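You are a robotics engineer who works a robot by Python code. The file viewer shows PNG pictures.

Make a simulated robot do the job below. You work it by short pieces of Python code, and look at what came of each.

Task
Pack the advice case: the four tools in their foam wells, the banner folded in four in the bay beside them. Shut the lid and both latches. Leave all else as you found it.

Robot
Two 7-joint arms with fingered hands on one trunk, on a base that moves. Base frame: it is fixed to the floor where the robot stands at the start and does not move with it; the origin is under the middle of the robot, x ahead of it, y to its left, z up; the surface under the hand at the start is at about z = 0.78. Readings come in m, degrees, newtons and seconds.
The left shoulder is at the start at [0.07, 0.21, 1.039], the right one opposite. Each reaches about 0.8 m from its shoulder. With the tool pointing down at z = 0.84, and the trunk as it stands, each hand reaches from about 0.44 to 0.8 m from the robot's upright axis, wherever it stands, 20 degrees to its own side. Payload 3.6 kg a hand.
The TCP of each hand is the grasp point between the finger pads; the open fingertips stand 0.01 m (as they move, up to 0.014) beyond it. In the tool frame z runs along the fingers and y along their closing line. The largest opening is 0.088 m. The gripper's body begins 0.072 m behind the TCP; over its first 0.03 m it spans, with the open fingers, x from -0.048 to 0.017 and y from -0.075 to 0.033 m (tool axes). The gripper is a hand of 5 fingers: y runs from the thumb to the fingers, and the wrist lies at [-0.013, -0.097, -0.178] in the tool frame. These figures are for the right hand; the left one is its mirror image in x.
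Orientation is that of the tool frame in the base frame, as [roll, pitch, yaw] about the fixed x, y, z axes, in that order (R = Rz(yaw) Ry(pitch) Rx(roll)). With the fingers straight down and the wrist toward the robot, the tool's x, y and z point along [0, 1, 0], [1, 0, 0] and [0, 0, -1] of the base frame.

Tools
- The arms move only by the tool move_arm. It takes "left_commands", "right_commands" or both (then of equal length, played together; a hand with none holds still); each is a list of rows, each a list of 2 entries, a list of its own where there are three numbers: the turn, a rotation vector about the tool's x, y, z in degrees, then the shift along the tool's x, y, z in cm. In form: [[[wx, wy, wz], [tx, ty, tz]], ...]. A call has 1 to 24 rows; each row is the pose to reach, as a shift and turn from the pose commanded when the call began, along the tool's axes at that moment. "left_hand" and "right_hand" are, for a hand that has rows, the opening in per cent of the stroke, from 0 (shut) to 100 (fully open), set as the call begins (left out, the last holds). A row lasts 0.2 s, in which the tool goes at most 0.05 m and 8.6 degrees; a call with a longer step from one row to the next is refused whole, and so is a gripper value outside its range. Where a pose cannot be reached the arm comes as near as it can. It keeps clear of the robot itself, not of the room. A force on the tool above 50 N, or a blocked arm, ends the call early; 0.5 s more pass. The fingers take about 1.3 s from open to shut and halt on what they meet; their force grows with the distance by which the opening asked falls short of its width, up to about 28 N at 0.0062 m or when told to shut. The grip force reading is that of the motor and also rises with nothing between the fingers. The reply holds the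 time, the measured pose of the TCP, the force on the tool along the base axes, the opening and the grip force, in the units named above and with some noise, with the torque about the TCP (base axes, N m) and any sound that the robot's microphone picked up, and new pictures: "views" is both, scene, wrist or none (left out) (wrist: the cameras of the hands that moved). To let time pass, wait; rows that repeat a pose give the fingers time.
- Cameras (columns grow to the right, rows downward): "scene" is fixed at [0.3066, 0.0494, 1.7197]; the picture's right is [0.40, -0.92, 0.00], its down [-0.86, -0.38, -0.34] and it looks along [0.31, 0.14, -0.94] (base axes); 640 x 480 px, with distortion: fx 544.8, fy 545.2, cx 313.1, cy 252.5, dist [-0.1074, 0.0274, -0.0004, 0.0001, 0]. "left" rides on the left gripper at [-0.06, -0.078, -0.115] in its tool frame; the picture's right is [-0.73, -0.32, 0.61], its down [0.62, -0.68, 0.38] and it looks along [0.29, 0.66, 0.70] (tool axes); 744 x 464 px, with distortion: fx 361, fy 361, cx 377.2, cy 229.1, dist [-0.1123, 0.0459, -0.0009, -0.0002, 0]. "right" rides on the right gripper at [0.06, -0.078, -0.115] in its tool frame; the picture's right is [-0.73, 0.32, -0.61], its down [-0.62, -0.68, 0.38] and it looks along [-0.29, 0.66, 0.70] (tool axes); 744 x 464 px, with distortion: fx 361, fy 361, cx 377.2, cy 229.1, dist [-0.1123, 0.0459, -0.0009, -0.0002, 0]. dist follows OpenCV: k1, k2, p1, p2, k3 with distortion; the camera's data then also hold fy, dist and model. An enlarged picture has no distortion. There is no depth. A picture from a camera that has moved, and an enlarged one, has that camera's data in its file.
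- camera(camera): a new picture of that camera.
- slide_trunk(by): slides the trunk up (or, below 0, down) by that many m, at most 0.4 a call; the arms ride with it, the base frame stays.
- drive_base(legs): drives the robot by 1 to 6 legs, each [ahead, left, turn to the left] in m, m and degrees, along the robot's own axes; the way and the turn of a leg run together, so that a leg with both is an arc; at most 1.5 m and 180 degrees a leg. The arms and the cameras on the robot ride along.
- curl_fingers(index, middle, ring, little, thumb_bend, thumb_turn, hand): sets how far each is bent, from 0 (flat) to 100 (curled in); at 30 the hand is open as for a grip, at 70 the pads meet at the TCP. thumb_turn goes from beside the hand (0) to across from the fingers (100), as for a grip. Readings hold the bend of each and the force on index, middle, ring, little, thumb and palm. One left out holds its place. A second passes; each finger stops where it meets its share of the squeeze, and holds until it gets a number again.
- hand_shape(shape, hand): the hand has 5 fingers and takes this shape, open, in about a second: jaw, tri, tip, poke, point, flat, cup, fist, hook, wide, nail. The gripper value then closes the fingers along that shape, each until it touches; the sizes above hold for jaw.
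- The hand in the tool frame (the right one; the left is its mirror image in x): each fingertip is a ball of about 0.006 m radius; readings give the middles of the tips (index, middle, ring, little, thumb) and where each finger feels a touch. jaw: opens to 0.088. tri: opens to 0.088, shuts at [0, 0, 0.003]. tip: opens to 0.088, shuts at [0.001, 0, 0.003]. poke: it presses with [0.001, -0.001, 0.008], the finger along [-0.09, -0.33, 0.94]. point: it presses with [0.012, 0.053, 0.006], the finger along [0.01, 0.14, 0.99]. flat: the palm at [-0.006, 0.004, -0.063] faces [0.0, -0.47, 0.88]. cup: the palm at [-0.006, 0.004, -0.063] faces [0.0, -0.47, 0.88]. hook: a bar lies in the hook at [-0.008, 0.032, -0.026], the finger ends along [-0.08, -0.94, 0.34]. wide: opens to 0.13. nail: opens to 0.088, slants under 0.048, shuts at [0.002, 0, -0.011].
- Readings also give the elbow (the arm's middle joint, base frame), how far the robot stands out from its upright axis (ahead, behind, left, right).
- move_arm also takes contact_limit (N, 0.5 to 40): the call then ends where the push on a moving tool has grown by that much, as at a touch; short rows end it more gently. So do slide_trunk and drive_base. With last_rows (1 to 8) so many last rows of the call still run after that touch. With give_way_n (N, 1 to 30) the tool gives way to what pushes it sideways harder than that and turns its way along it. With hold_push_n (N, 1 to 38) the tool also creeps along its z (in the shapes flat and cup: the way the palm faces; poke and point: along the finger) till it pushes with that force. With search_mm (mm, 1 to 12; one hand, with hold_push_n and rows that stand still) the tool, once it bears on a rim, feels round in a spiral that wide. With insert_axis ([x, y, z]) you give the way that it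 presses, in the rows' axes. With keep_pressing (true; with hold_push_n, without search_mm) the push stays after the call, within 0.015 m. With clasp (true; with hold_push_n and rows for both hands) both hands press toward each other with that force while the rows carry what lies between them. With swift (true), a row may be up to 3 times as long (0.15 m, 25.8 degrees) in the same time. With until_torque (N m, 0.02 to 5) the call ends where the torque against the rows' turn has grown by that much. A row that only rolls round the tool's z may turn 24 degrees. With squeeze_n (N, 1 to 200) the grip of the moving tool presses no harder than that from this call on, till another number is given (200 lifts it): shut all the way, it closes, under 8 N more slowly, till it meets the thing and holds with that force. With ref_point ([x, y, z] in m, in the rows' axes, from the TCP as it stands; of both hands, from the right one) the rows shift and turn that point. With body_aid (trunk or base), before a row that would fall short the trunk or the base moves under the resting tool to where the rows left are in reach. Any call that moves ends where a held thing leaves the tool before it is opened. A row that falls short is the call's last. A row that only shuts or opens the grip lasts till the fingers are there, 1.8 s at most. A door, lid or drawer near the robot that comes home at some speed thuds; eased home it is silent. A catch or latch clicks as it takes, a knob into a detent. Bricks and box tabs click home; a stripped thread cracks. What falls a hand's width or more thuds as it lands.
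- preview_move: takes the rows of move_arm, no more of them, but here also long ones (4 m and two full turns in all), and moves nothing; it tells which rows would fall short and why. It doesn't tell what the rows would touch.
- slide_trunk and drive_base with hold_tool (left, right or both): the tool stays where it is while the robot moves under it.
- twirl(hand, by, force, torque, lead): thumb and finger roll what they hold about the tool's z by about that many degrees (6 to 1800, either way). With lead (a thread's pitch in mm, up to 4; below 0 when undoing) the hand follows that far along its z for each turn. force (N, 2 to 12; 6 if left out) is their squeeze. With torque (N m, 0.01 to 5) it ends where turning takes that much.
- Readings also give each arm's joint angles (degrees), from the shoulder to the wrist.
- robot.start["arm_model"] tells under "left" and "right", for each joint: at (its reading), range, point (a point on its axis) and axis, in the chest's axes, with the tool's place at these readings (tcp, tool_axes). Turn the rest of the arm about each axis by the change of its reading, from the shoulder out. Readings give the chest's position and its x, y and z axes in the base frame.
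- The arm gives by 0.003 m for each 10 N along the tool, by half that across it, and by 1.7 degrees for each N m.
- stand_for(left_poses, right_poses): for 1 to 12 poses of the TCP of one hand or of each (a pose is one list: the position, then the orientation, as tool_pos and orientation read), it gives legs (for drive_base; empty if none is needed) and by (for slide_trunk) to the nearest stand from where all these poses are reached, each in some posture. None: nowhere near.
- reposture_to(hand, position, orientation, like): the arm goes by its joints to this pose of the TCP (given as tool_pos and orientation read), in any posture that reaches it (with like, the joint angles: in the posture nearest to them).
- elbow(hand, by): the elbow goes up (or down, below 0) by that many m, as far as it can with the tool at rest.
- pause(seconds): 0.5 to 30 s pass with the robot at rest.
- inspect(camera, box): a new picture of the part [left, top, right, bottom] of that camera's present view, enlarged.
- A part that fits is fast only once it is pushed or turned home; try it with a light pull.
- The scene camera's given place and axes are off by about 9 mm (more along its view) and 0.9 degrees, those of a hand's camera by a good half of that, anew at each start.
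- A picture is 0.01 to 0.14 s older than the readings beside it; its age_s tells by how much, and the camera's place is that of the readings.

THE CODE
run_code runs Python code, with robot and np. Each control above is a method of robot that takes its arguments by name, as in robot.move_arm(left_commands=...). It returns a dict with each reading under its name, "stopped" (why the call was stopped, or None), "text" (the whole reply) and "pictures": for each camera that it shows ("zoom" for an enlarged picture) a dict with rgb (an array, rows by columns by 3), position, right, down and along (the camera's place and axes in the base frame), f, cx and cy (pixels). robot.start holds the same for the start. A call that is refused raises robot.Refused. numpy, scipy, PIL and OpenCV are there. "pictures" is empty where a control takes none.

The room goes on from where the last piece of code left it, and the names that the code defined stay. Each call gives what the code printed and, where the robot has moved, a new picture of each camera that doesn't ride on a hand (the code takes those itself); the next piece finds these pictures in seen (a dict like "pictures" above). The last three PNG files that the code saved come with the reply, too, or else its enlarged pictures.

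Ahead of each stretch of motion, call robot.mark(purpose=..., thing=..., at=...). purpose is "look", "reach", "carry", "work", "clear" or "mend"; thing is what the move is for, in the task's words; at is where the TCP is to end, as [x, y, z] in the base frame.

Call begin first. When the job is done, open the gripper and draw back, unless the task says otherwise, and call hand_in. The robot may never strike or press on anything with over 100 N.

Request:
begin()

```text
The code runs in /workdir/runs/start0.
time: 0.0
left_tool_pos: [0.4351, 0.3672, 0.9249]
left_orientation: [-180.0, 0.1, 89.9]
left_force: [-0.6, -0.2, -0.5]
left_torque: [0.03, 0.0, 0.02]
left_grip_width: 0.0877
left_grip_force: 0.1
left_shape: jaw
left_bend: [30.0, 30.0, 30.0, 30.0, 30.0, 97.0]
left_finger forces: [0.1, 0.0, 0.0, 0.0, 0.0, 0.0]
left_fingertips: [[-0.005, 0.0491, 0.0022], [0.0091, 0.0502, 0.0035], [0.0228, 0.0502, 0.0009], [0.036, 0.048, -0.0162], [-0.0001, -0.0499, 0.0012]]
left_joint angles: [-1.9, 82.2, 20.0, 126.7, 73.4, -78.5, 34.5]
left_elbow: [0.096, 0.5163, 1.0067]
right_tool_pos: [0.5695, -0.0182, 0.8978]
right_orientation: [-179.9, 0.1, 90.1]
right_force: [0.9, -0.3, 0.2]
right_torque: [0.01, 0.02, 0.0]
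right_grip_width: 0.0873
right_grip_force: 0.0
right_shape: jaw
right_bend: [30.0, 30.0, 30.0, 30.0, 30.0, 97.0]
right_finger forces: [0.0, 0.0, 0.0, 0.0, 0.1, 0.0]
right_fingertips: [[0.005, 0.0488, 0.0017], [-0.0093, 0.0499, 0.0029], [-0.0229, 0.05, 0.0003], [-0.0361, 0.0484, -0.0161], [0.0005, -0.0502, 0.0012]]
right_joint angles: [96.5, 22.9, -91.2, 97.0, 60.2, -80.9, 76.8]
right_elbow: [0.3634, -0.3017, 1.0718]
trunk travel left (down, up): [-0.575, 0.365]
robot x, y, heading: [-0.0003, -0.0008, 0.0]
stands out: [0.633, 0.267, 0.587, 0.36]
chest position: [0.0024, 0.0018, 1.0382]
chest axes: [[1.0, 0.0, -0.0025], [0.0, 1.0, -0.0013], [0.0025, 0.0013, 1.0]]
at 0 s; pictures: scene
```

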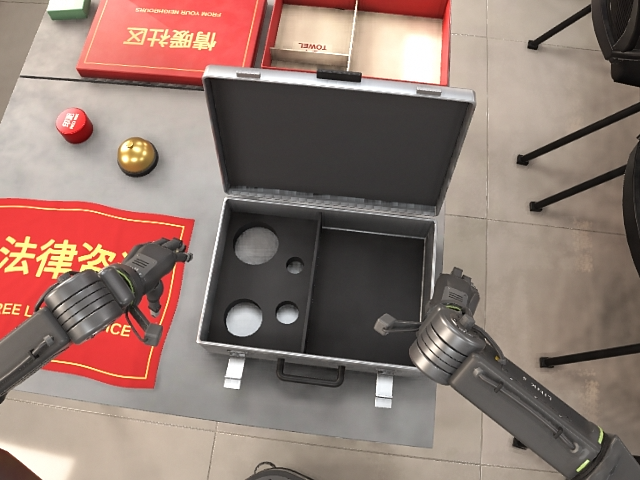

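```python
from PIL import Image
import cv2, json
print(robot.start.keys())
print(robot.start['arm_model'])
P={}
for c in ['scene','left','right']:
    r=robot.camera(camera=c)
    p=r['pictures'][c]; P[c]=p
    print(c,{k:v for k,v in p.items() if k!='rgb'})
    im=Image.fromarray(p['rgb']); im=im.resize((im.width*2,im.height*2),Image.LANCZOS); im.save(f'{c}0.png')
```

```text
dict_keys(['stopped', 'text', 'time', 'left_tool_pos', 'left_orientation', 'left_force', 'left_torque', 'left_grip_width', 'left_grip_force', 'left_shape', 'left_bend', 'left_finger forces', 'left_fingertips', 'left_joint angles', 'left_elbow', 'right_tool_pos', 'right_orientation', 'right_force', 'right_torque', 'right_grip_width', 'right_grip_force', 'right_shape', 'right_bend', 'right_finger forces', 'right_fingertips', 'right_joint angles', 'right_elbow', 'trunk travel left (down, up)', 'robot x, y, heading', 'stands out', 'chest position', 'chest axes', 'pictures', 'arm_model'])
{'left': {'at': [-1.9, 82.21, 20.04, 126.66, 73.4, -78.5, 34.46], 'range': [[-66.0, 170.0], [-23.0, 147.0], [-147.0, 147.0], [2.0, 144.0], [-164.0, 164.0], [-81.0, 81.0], [-172.0, 172.0]], 'point': [[0.0674, 0.141, 0.0005], [0.0674, 0.209, 0.0006], [0.067, 0.3002, -0.0118], [0.0937, 0.5143, -0.0315], [0.1814, 0.4865, 0.0014], [0.3327, 0.3767, 0.0666], [0.3659, 0.3768, 0.0228]], 'axis': [[0.0, -1.0, -0.0013], [0.9995, 0.0, -0.0307], [0.0042, -0.991, 0.1341], [0.314, -0.1261, -0.941], [-0.7641, 0.5548, -0.3293], [-0.4503, -0.8241, -0.3435], [-0.605, -0.0013, 0.7963]], 'slides': [False, False, False, False, False, False, False], 'tcp': [0.4303, 0.3644, -0.1108], 'tool_axes': [[-0.0002, 1.0, 0.0015], [1.0, 0.0002, 0.0039], [0.0039, 0.0015, -1.0]]}, 'right': {'at': [96.52, 22.87, -91.24, 96.96, 60.19, -80.94, 76.84], 'range':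 [[-66.0, 170.0], [-23.0, 147.0], [-147.0, 147.0], [2.0, 144.0], [-164.0, 164.0], [-81.0, 81.0], [-172.0, 172.0]], 'point': [[0.0674, -0.1437, 0.0001], [0.0674, -0.2116, 0.0], [0.1516, -0.2474, 0.0098], [0.3594, -0.304, 0.0334], [0.4129, -0.2224, 0.0377], [0.4672, -0.032, 0.04], [0.5005, -0.032, -0.0038]], 'axis': [[0.0, -1.0, -0.0013], [0.1161, 0.0013, -0.9932], [0.9152, -0.3887, 0.1065], [-0.1077, 0.0187, 0.994], [0.2747, 0.9615, 0.0117], [0.7756, -0.2287, 0.5884], [0.6046, 0.0008, -0.7966]], 'slides': [False, False, False, False, False, False, False], 'tcp': [0.5647, -0.0192, -0.1375], 'tool_axes': [[0.0004, 1.0, 0.0012], [1.0, -0.0004, 0.0035], [0.0035, 0.0012, -1.0]]}}
scene {'position': array([0.3066, 0.0494, 1.7197]), 'right': array([ 0.4018, -0.9157,  0.    ]), 'down': array([-0.8612, -0.3779, -0.3398]), 'along': array([ 0.3112,  0.1365, -0.9405]), 'f': 544.8, 'cx': 313.1, 'cy': 252.5, 'fy': 545.2, 'dist': array([-1.074e-01,  2.740e-02, -4.000e-04,  1.000e-04,  0.000e+00]), 'model': 'radial', 'age_s': 0.095}
left {'position': array([0.3571, 0.3075, 1.0403]), 'right': array([-0.3242, -0.7263, -0.6062]), 'down': array([-0.6817,  0.6236, -0.3826]), 'along': array([ 0.6559,  0.2892, -0.6972]), 'f': 361.0, 'cx': 377.2, 'cy': 229.1, 'fy': 361.0, 'dist': array([-0.1123,  0.0459, -0.0009, -0.0002,  0.    ]), 'model': 'radial', 'age_s': 0.081}
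right {'position': array([0.4907, 0.0423, 1.0125]), 'right': array([ 0.3245, -0.7254,  0.607 ]), 'down': array([-0.6826, -0.6239, -0.3806]), 'along': array([ 0.6548, -0.2908, -0.6976]), 'f': 361.0, 'cx': 377.2, 'cy': 229.1, 'fy': 361.0, 'dist': array([-0.1123,  0.0459, -0.0009, -0.0002,  0.    ]), 'model': 'radial', 'age_s': 0.091}
at 0 s; pictures: scene0.png, left0.png, right0.png
```

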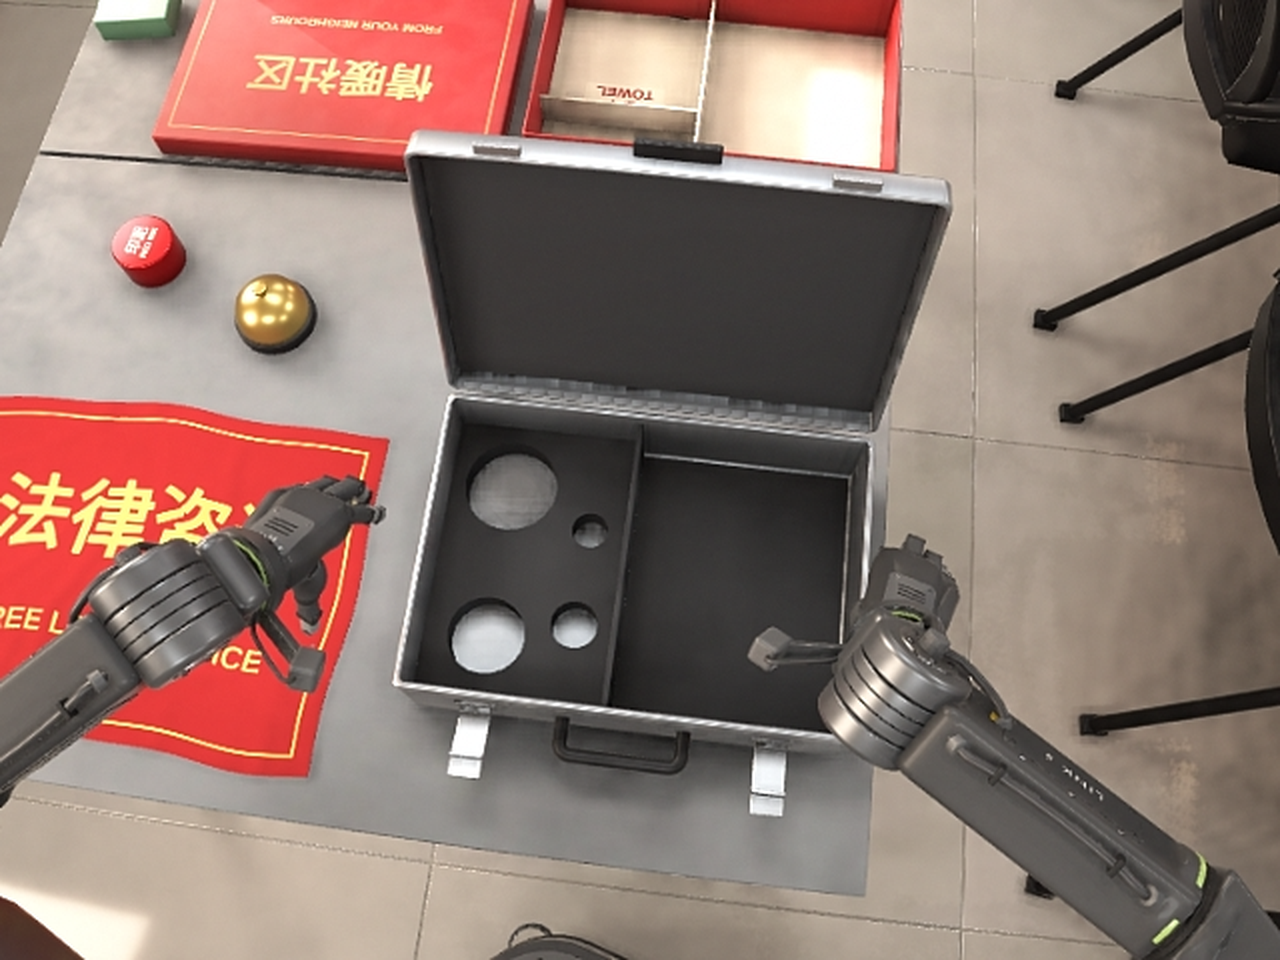

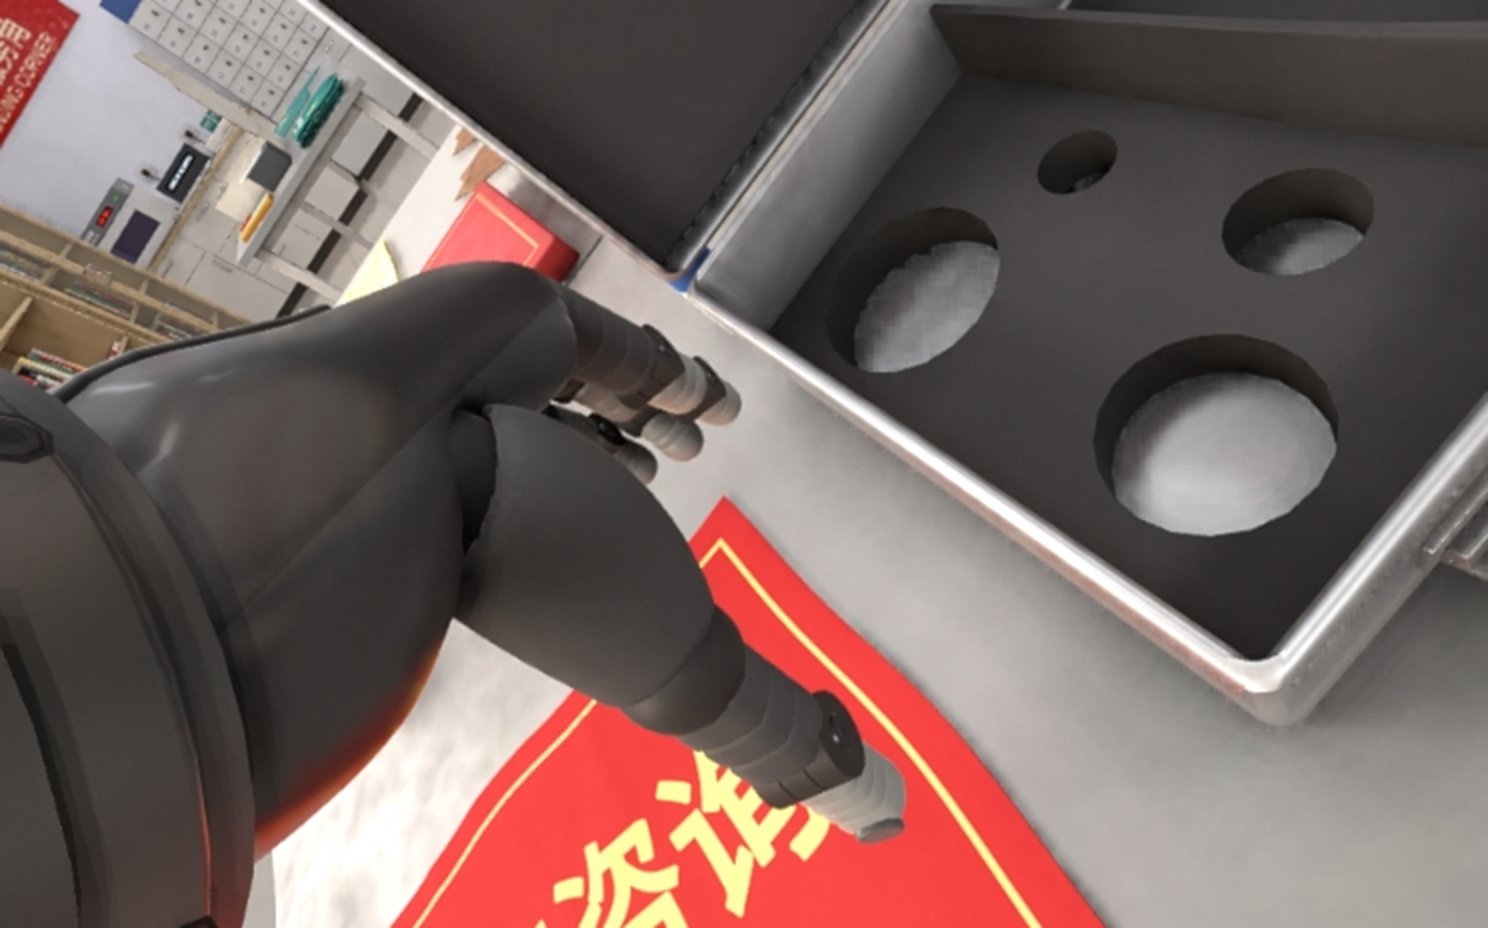

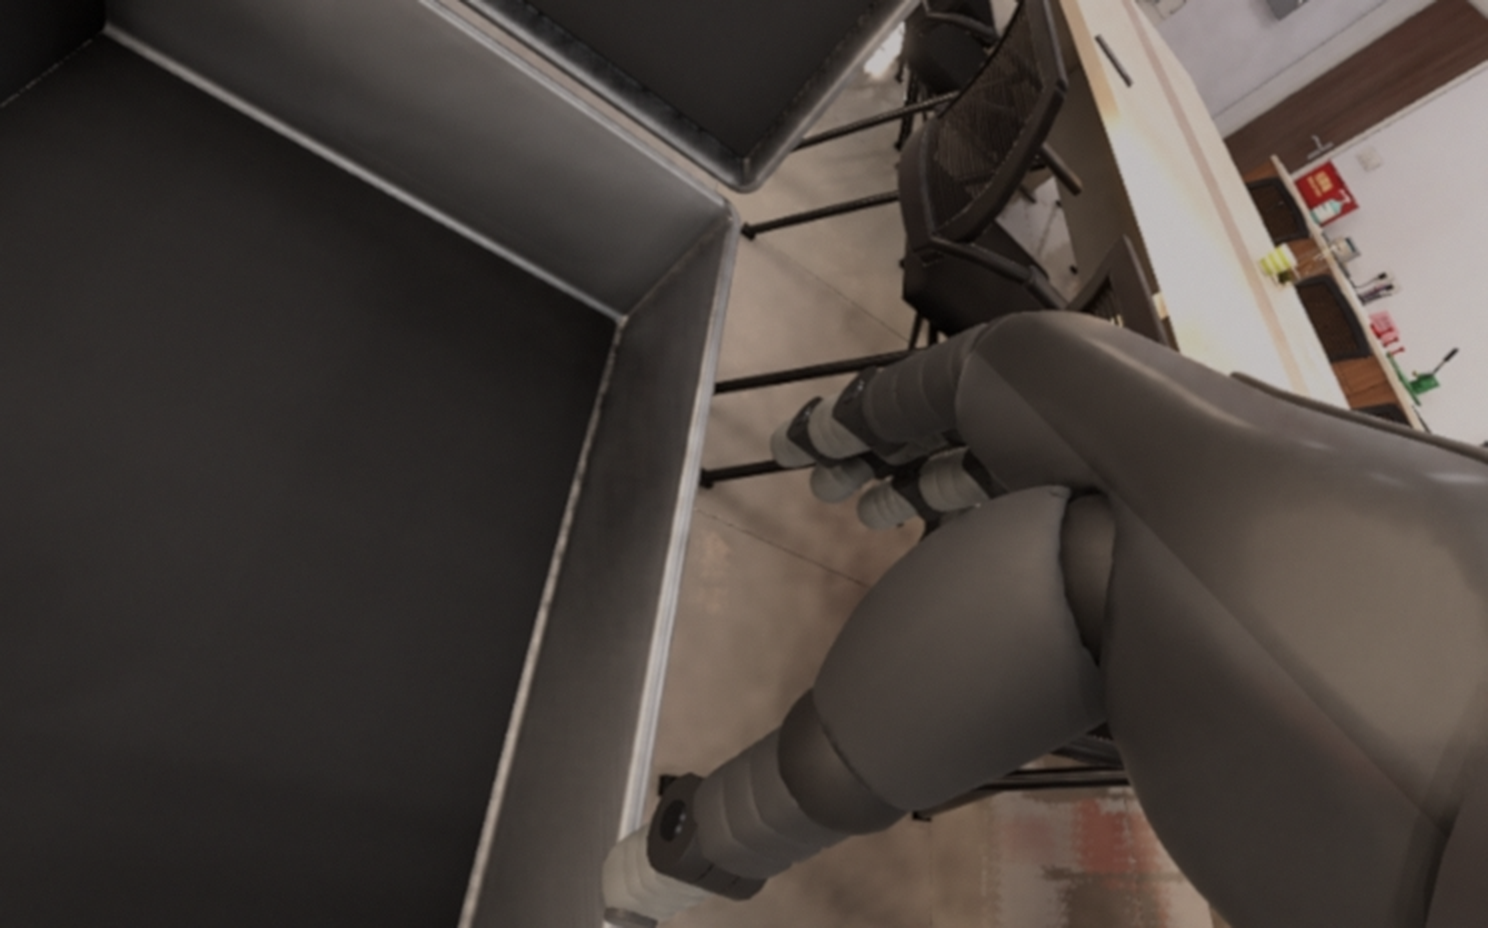

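```python
def zoom(cam,box,name=None):
    r=robot.inspect(camera=cam,box=box)
    p=r['pictures']['zoom']
    if name: Image.fromarray(p['rgb']).save(name)
    return p
z1=zoom('scene',[0,60,220,225],'z1.png')
z2=zoom('scene',[0,190,260,400],'z2.png')
z3=zoom('scene',[180,180,460,420],'z3.png')
print({k:v for k,v in z1.items() if k!='rgb'}, z1['rgb'].shape)
```

```text
{'position': array([0.3066, 0.0494, 1.7197]), 'right': array([ 0.4018, -0.9157,  0.    ]), 'down': array([-0.8612, -0.3779, -0.3398]), 'along': array([ 0.3112,  0.1365, -0.9405]), 'f': 1483.1, 'cx': 894.2, 'cy': 551.9, 'age_s': 0.095} (480, 640, 3)
at 0 s; pictures: z1.png, z2.png, z3.png
```

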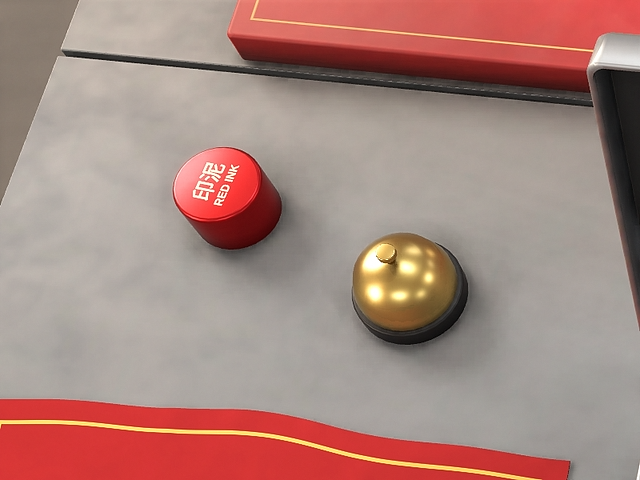

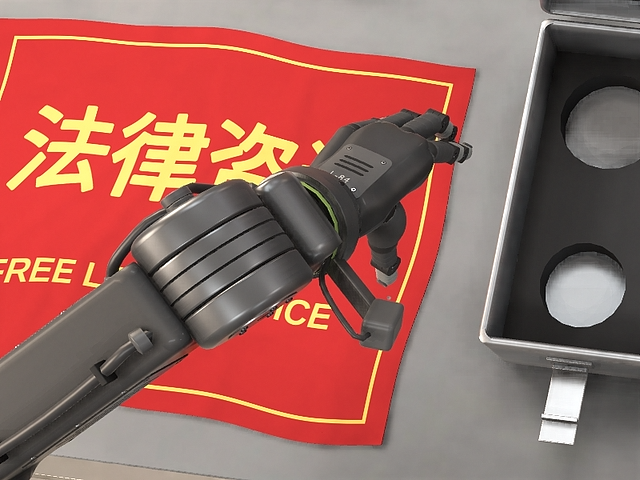

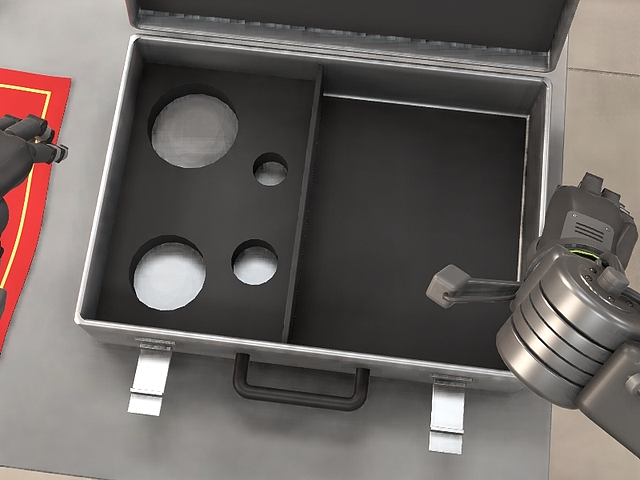

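```python
from scipy.spatial.transform import Rotation as Rot
np.set_printoptions(precision=4,suppress=True,linewidth=160)
def ray(p,u,v):
    f=p['f']; fy=p.get('fy',f)
    if 'dist' in p and p['dist'] is not None:
        K=np.array([[f,0,p['cx']],[0,fy,p['cy']],[0,0,1.]])
        x,y=cv2.undistortPointsIter(np.array([[[u,v]]],float),K,np.array(p['dist'],float),None,None,(cv2.TERM_CRITERIA_COUNT|cv2.TERM_CRITERIA_EPS,50,1e-9))[0,0]
    else:
        x=(u-p['cx'])/f; y=(v-p['cy'])/fy
    d=np.array(p['right'])*x+np.array(p['down'])*y+np.array(p['along'])
    return np.array(p['position']),d/np.linalg.norm(d)
def bp(p,u,v,z):
    o,d=ray(p,u,v); return o+d*(z-o[2])/d[2]
def proj(p,X):
    X=np.atleast_2d(np.array(X,float))-np.array(p['position'])
    c=np.stack([X@p['right'],X@p['down'],X@p['along']],1)
    x=c[:,0]/c[:,2]; y=c[:,1]/c[:,2]
    if 'dist' in p and p['dist'] is not None:
        k1,k2,p1,p2,k3=p['dist']; r2=x*x+y*y; s=1+k1*r2+k2*r2*r2+k3*r2**3
        x,y=x*s+2*p1*x*y+p2*(r2+2*x*x), y*s+p1*(r2+2*y*y)+2*p2*x*y
    return np.stack([x*p['f']+p['cx'],y*p.get('fy',p['f'])+p['cy']],1).squeeze()
def tri(obs):
    A=np.zeros((3,3));b=np.zeros(3);R=[]
    for p,u,v in obs:
        o,d=ray(p,u,v); M=np.eye(3)-np.outer(d,d); A+=M;b+=M@o;R.append((o,M))
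    X=np.linalg.solve(A,b)
    return X,[round(float(np.linalg.norm(M@(X-o))),4) for o,M in R]
S=P['scene']
for n,(u,v) in dict(tab_fr=(432,447),tab_front_l=(20,390),tab_bl=(20,77),tab_left=(0,122),tab_back_r=(205,88),tab_r2=(444,215),ban_br=(194,219),ban_fr=(153,388),ban_bl=(0,198),bell=(138,157),ink=(76,128),latchL=(232,388),latchR=(383,407)).items():
    print(n,bp(S,u,v,0.78))
L=P['left']
print('case FL top',tri([(S,197,342),(L,1262/2,680/2)]))
print('case BL top',tri([(S,225,198),(L,690/2,290/2)]))
print('banner BR',tri([(S,194.5,219),(L,724/2,497/2)]))
print('well1',tri([(S,255.5,243),(L,912/2,290/2)]))
print('well2',tri([(S,243,317.5),(L,1215/2,435/2)]))
print('well3',tri([(S,295,265),(L,1078/2,162/2)]))
print('well4',tri([(S,287,312.5),(L,1298/2,221/2)]))
print('case BR top',tri([(S,435,222),(P['right'],735/2,212/2)]))
```

```text
tab_fr [ 0.3838 -0.1313  0.78  ]
tab_front_l [0.1797 0.5507 0.78  ]
tab_bl [0.7326 0.9326 0.78  ]
tab_left [0.6198 0.9048 0.78  ]
tab_back_r [0.8612 0.5395 0.78  ]
tab_r2 [ 0.7862 -0.0109  0.78  ]
ban_br [0.5887 0.4185 0.78  ]
ban_fr [0.2824 0.3374 0.78  ]
ban_bl [0.4736 0.7982 0.78  ]
bell [0.6623 0.5856 0.78  ]
ink [0.6706 0.7414 0.78  ]
latchL [0.3385 0.2136 0.78  ]
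latchR [ 0.4122 -0.0325  0.78  ]
case FL top (array([0.3868, 0.2977, 0.8101]), [0.0052, 0.0052])
case BL top (array([0.6212, 0.3639, 0.8645]), [0.0091, 0.0091])
banner BR (array([0.5854, 0.4245, 0.7895]), [0.0101, 0.0101])
well1 (array([0.589 , 0.2937, 0.8033]), [0.0093, 0.0093])
well2 (array([0.4614, 0.2534, 0.7815]), [0.0063, 0.0063])
well3 (array([0.5822, 0.2098, 0.801 ]), [0.0089, 0.0089])
well4 (array([0.4993, 0.1848, 0.7936]), [0.0072, 0.0072])
case BR top (array([0.7294, 0.0156, 0.8548]), [0.0116, 0.0116])
at 0 s; pictures: none, as the robot has not moved
```

```python
z1=zoom('left',[150,30,400,210],'z1.png')
z2=zoom('scene',[0,0,240,130],'z2.png')
z3=zoom('scene',[0,300,240,480],'z3.png')
```

```text
at 0 s; pictures: z1.png, z2.png, z3.png
```

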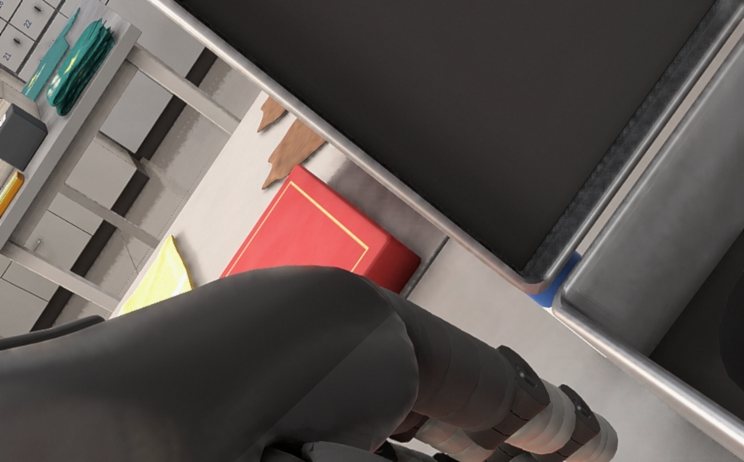

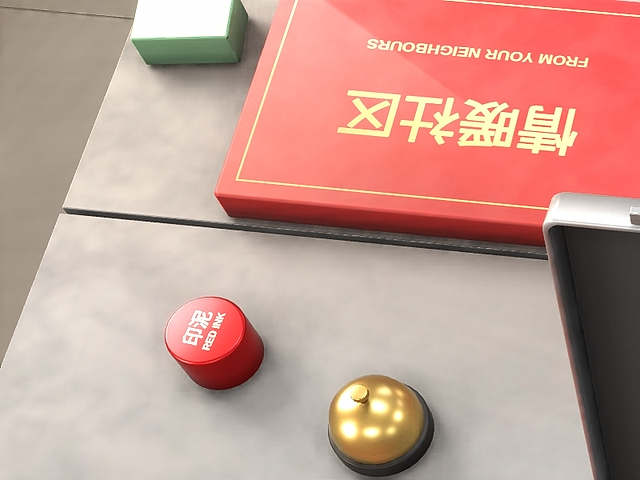

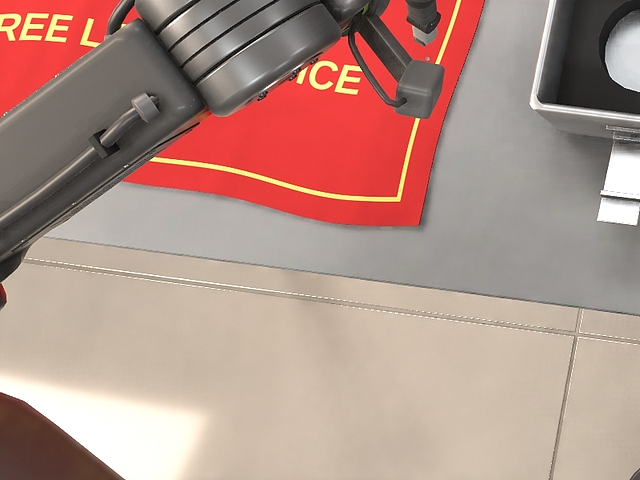

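```python
z1=zoom('left',[310,90,410,160],'z1.png')
z2=zoom('left',[340,0,490,130],'z2.png')
z3=zoom('right',[200,0,420,130],'z3.png')
for z in (0.78,0.80,0.82): print(bp(L,345,138,z))
```

```text
[0.7667 0.401  0.78  ]
[0.7352 0.3938 0.8   ]
[0.7037 0.3866 0.82  ]
at 0 s; pictures: z1.png, z2.png, z3.png
```

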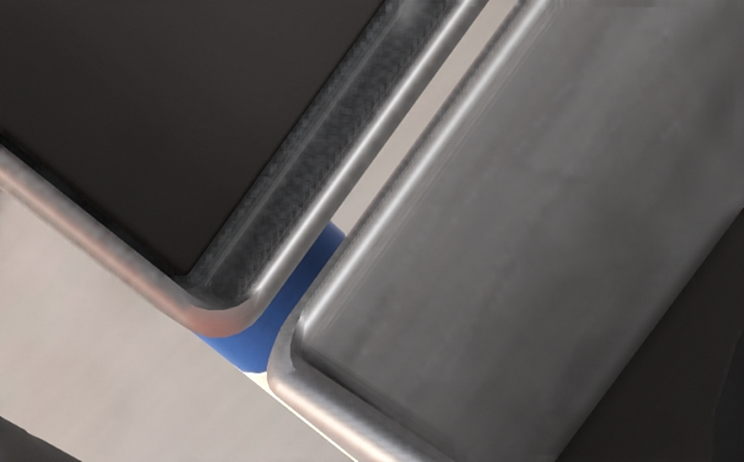

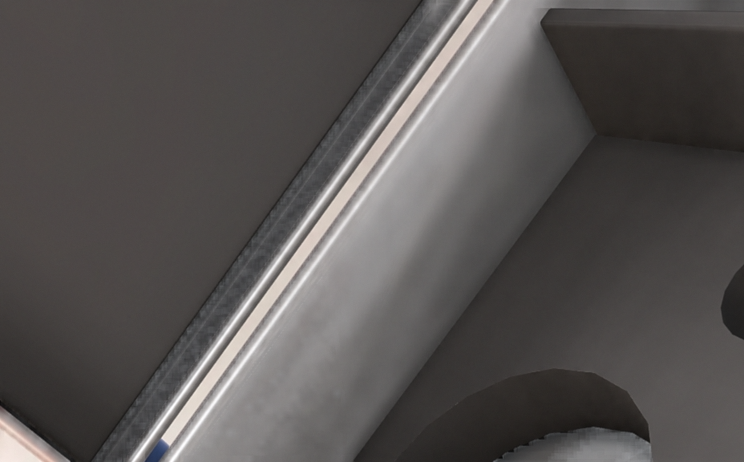

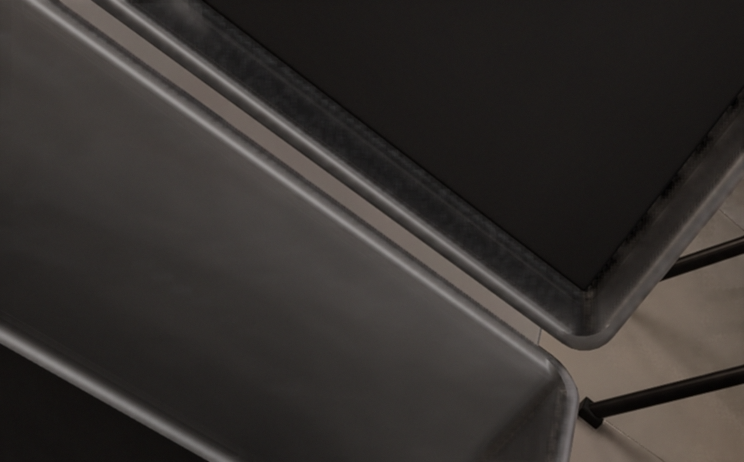

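```python
from PIL import ImageDraw
ST=robot.start
def Rm(o): return Rot.from_euler('xyz',o,degrees=True).as_matrix()
def tips(r,h):
    return np.array(r[h+'_tool_pos'])+np.array(r[h+'_fingertips'])@Rm(r[h+'_orientation']).T
def draw(p,pts,name,rad=None,col=(0,255,0),scale=1):
    im=Image.fromarray(p['rgb'])
    if scale!=1: im=im.resize((int(im.width*scale),int(im.height*scale)),Image.LANCZOS)
    d=ImageDraw.Draw(im)
    for X in np.atleast_2d(pts):
        u,v=(proj(p,X)+0.5)*scale-0.5
        rr=2 if rad is None else scale*rad*p['f']/np.linalg.norm(X-p['position'])
        d.ellipse([u-rr,v-rr,u+rr,v+rr],outline=col)
    if name: im.save(name)
    return im
a=zoom('scene',[120,225,220,325]); b=zoom('scene',[360,250,480,350])
print(a['rgb'].shape,b['rgb'].shape)
ia=draw(a,tips(ST,'left'),None,0.006); ib=draw(b,tips(ST,'right'),None,0.006)
W=Image.new('RGB',(ia.width+ib.width,max(ia.height,ib.height))); W.paste(ia,(0,0)); W.paste(ib,(ia.width,0)); W.save('z1.png')
draw(P['left'],tips(ST,'left'),'z2.png',0.006,scale=2)
draw(P['right'],tips(ST,'right'),'z3.png',0.006,scale=2)
```

```text
(480, 640, 3) (480, 640, 3)
at 0 s; pictures: z1.png, z2.png, z3.png
```

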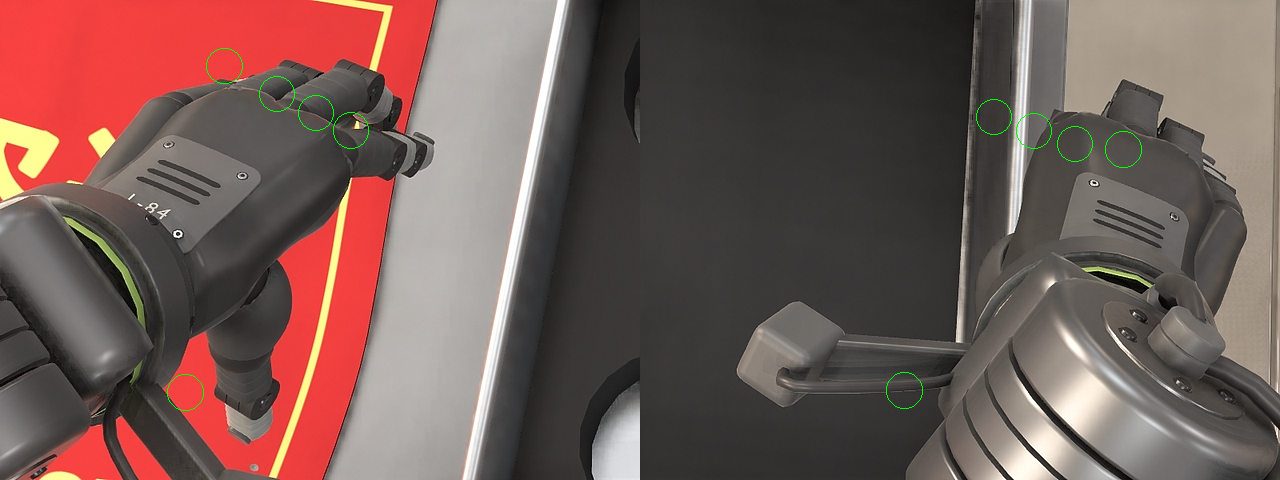

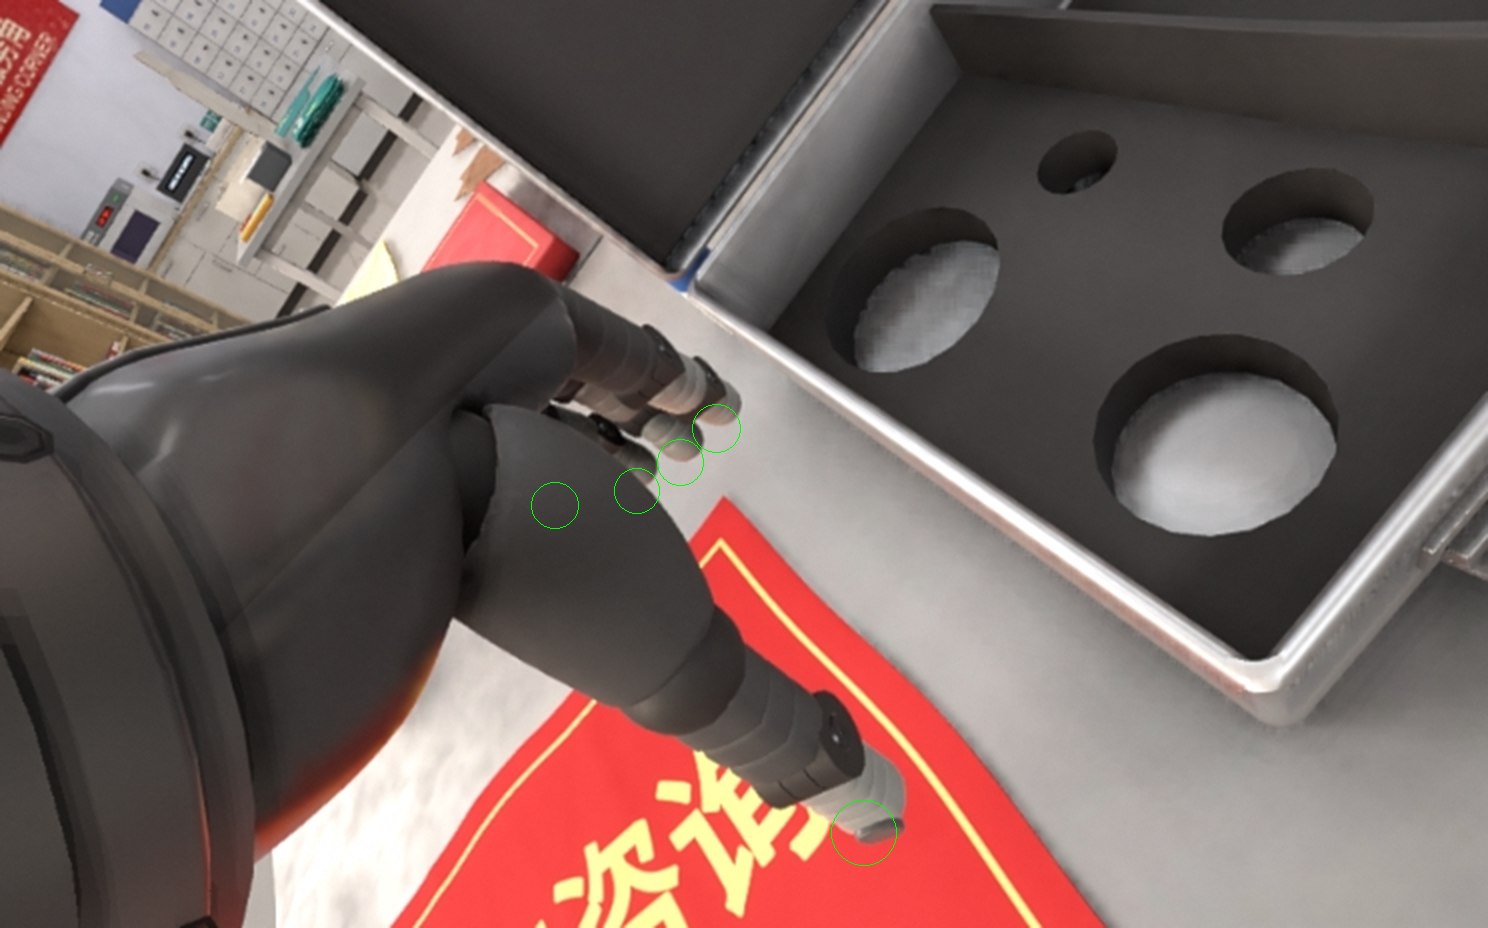

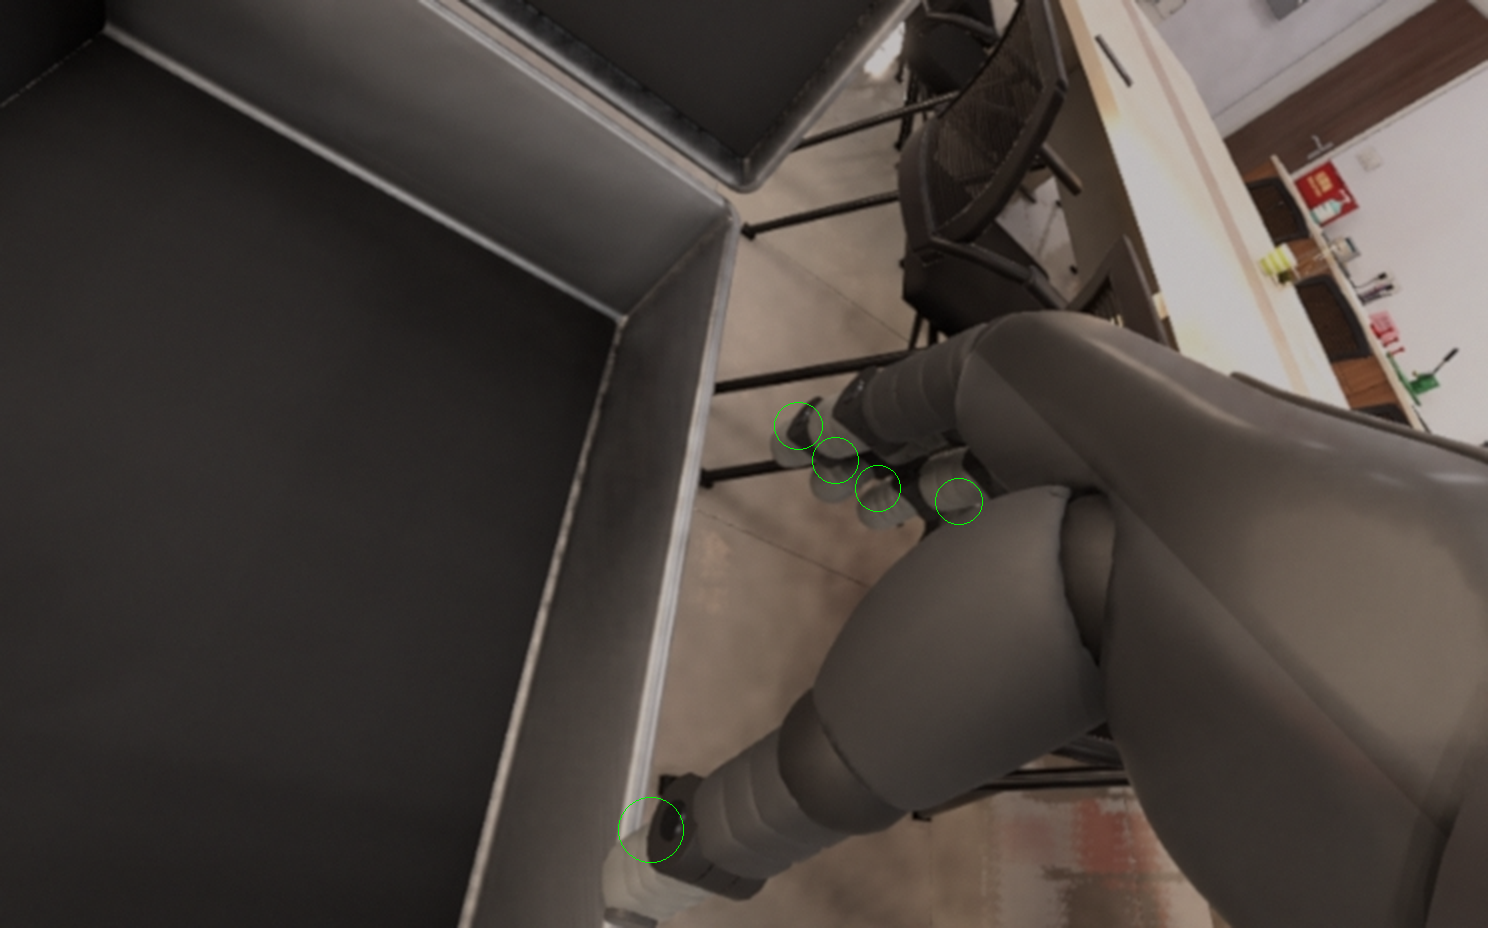

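```python
from PIL import ImageEnhance
def gam(rgb,g=0.6): return (255*(rgb/255.)**g).astype(np.uint8)
def grid(p,name,g=1.0,scale=1.5,step=50):
    im=Image.fromarray(gam(p['rgb'],g)); im=im.resize((int(im.width*scale),int(im.height*scale)),Image.LANCZOS)
    if name: im.save(name)
    return im
def mosaic(ps,name,g=1.0,cols=2):
    ims=[Image.fromarray(gam(p['rgb'],g)) if isinstance(p,dict) else p for p in ps]
    w=max(i.width for i in ims);h=max(i.height for i in ims)
    W=Image.new('RGB',(w*cols,h*((len(ims)+cols-1)//cols)))
    for k,i in enumerate(ims): W.paste(i,((k%cols)*w,(k//cols)*h))
    W.save(name)
Z={}
Z['a']=zoom('scene',[180,190,340,310]); Z['b']=zoom('scene',[180,285,340,405]); Z['c']=zoom('scene',[310,190,470,310]); Z['d']=zoom('scene',[310,330,470,450])
mosaic([Z['a'],Z['c'],Z['b'],Z['d']],'z1.png',0.7)
Z['la']=zoom('left',[320,0,560,150]); Z['lb']=zoom('left',[500,0,744,152]); Z['lc']=zoom('left',[300,150,540,300]); Z['ld']=zoom('left',[504,160,744,380])
mosaic([Z['la'],Z['lb'],Z['lc'],Z['ld']],'z2.png',0.7)
for k in Z: print(k,Z[k]['rgb'].shape,Z[k]['f'])
```

```text
a (480, 640, 3) 2163.8
b (480, 640, 3) 2140.1
c (480, 640, 3) 2157.4
d (480, 640, 3) 2101.7
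la (462, 744, 3) 1022.6
lb (462, 744, 3) 998.4
lc (462, 744, 3) 1082.0
ld (462, 744, 3) 705.5
at 0 s; pictures: z1.png, z2.png
```

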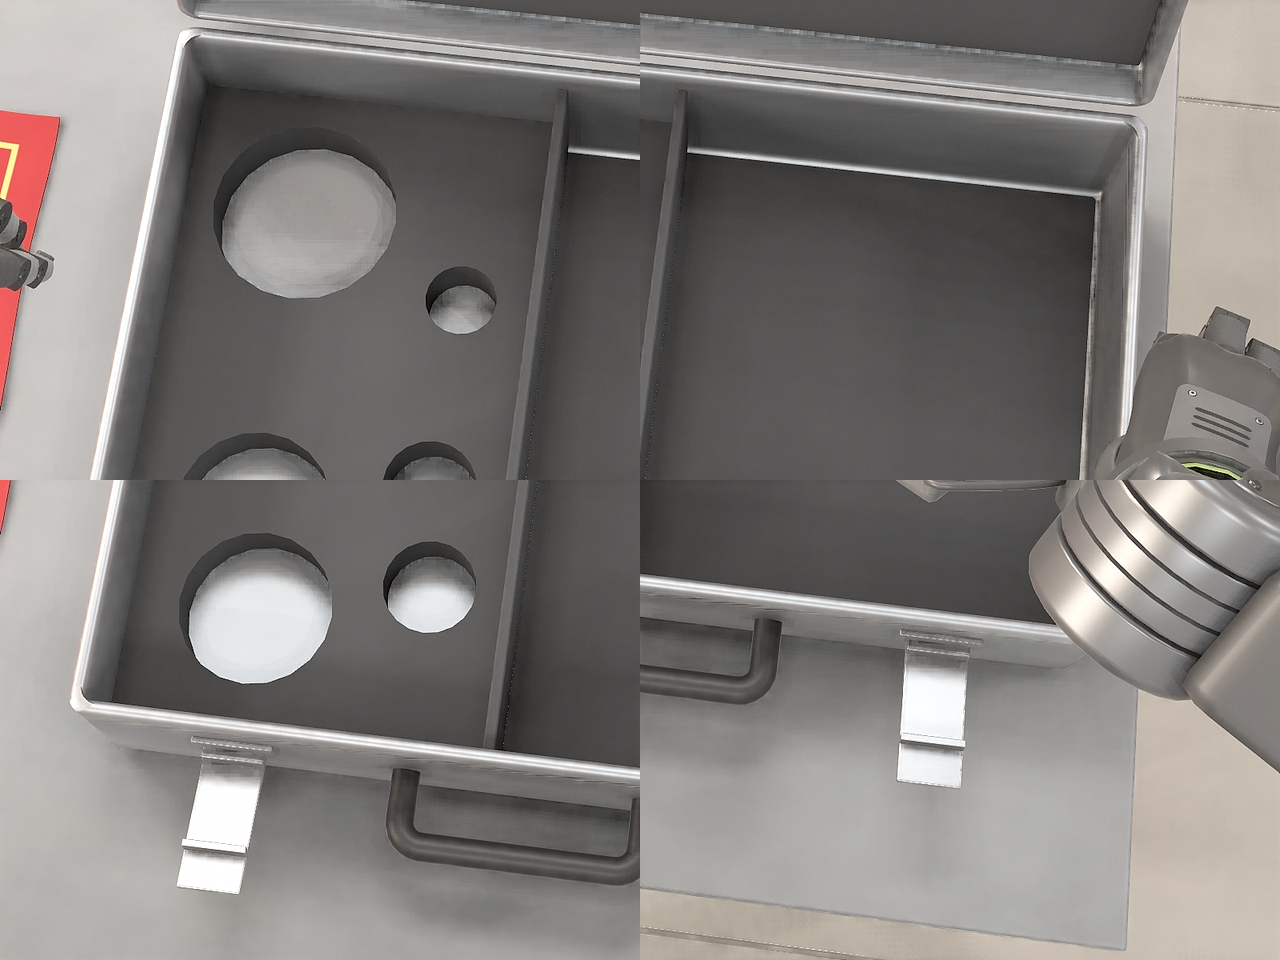

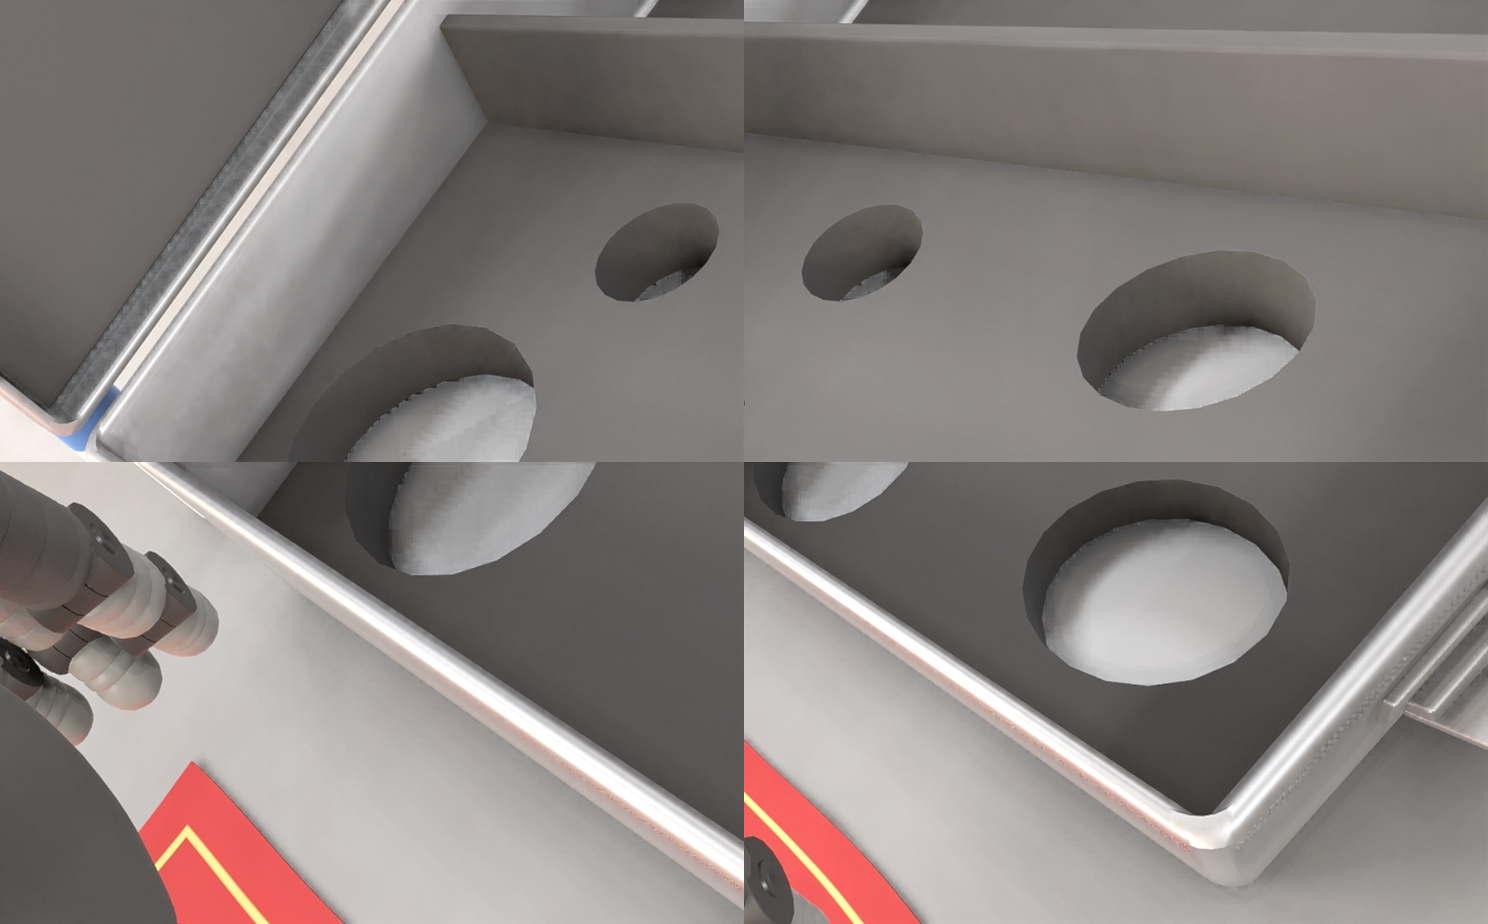

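```python
from scipy.optimize import least_squares
CORR={c:np.zeros(6) for c in ['scene','left','right']}
def cor(p,cam,c=None):
    c=CORR[cam] if c is None else c
    A=np.stack([p['right'],p['down'],p['along']],1)
    q=dict(p); B=A@Rot.from_rotvec(c[:3]).as_matrix()
    q['position']=np.array(p['position'])+A@c[3:]; q['right'],q['down'],q['along']=B.T
    return q
OBS=[]  # (cam,p,name,u,v,sig_px)
CIRC=[] # (cam,p,name,pts,sig)
KNOWN={}
PRI=[]  # functions of points dict
def ob(cam,p,n,u,v,s=1.5): OBS.append((cam,{k:x for k,x in p.items() if k!='rgb'},n,u,v,s))
def ci(cam,p,n,pts,off=(0,0),s=1.5): CIRC.append((cam,{k:x for k,x in p.items() if k!='rgb'},n,np.array(pts,float)-off,s))
ob('scene',Z['a'],'banBR',60,117); ob('left',Z['lc'],'banBR',192,299)
ob('scene',Z['a'],'yelBR',17,146); ob('left',Z['lc'],'yelBR',187,369)
ob('scene',Z['a'],'divtop',559,89,2); ob('left',Z['la'],'divtop',441,27,3)
ob('scene',Z['a'],'foamc',552,123,2); ob('left',Z['la'],'foamc',488,122,2)
ob('scene',Z['b'],'latchLbar',192,259,2); ob('left',Z['ld'],'latchLbar',644,244,3)
ob('scene',Z['c'],'bayBR',457,197,2); ob('right',P['right'],'bayBR',310.3,159.8,1)
ob('scene',Z['c'],'bayBL',48,153,2); ob('right',P['right'],'bayBL',52.3,13.8,1.5)
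ci('scene',Z['a'],'w1',[(213,208),(310,127),(396,212),(300,298)]); ci('scene',Z['a'],'w3',[(426,300),(462,266),(497,300),(460,334)])
ci('scene',Z['b'],'w2',[(179,613),(258,533),(332,606),(252,684)],(0,480)); ci('scene',Z['b'],'w4',[(384,587),(431,541),(476,588),(429,633)],(0,480))
ci('left',Z['la'],'w3',[(595,272),(625,223),(685,203),(719,231),(690,280),(632,301)],s=2)
ci('left',Z['la'],'w1',[(450,324),(500,335),(535,385),(520,445),(380,345)],s=2)
ci('left',Z['lc'],'w1',[(345,495),(394,568),(420,575),(520,545),(585,480)],(0,462),s=2)
ci('left',Z['lb'],'w4',[(1077,354),(1110,297),(1225,250),(1315,298),(1298,352),(1160,411),(1098,392)],(744,0),s=2)
ci('left',Z['ld'],'w2',[(1023,590),(1060,515),(1165,479),(1255,510),(1289,575),(1250,650),(1148,685),(1060,660)],(744,462),s=2)
tl=tips(ST,'left'); tr=tips(ST,'right')
for i in range(5): KNOWN[f'l0_{i}']=tl[i]; KNOWN[f'r0_{i}']=tr[i]
for i,(u,v),s in [(0,(718,402),2),(1,(680,439),2),(2,(635,463),3),(4,(873,808),4)]: ob('left',P['left'],f'l0_{i}',u/2,v/2,s)
for i,(u,v),s in [(0,(793,444),2),(1,(833,480),2),(2,(880,507),2),(4,(634,888),4)]: ob('right',P['right'],f'r0_{i}',u/2,v/2,s)
ob('scene',a,'l0_4',248,424,5); ob('scene',a,'l0_0',416,158,5)
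for (u,v) in [(533,45),(522.5,160),(536,206.5),(545,362.5)]:
    X=bp(S,u,v,0.01); print(X,proj(P['right'],X)*2)
z=zoom('scene',[500,140,600,220],'z1.png'); Z['ch']=z
z=zoom('right',[330,90,490,260],'z2.png'); Z['rch']=z
```

```text
[ 2.0379 -0.1556  0.01  ] [769.3648 235.5616]
[ 1.5036 -0.2546  0.01  ] [722.3081 396.1548]
[ 1.3434 -0.3496  0.01  ] [729.3988 481.3803]
[ 0.8281 -0.5271  0.01  ] [698.534  786.8393]
at 0 s; pictures: z1.png, z2.png
```

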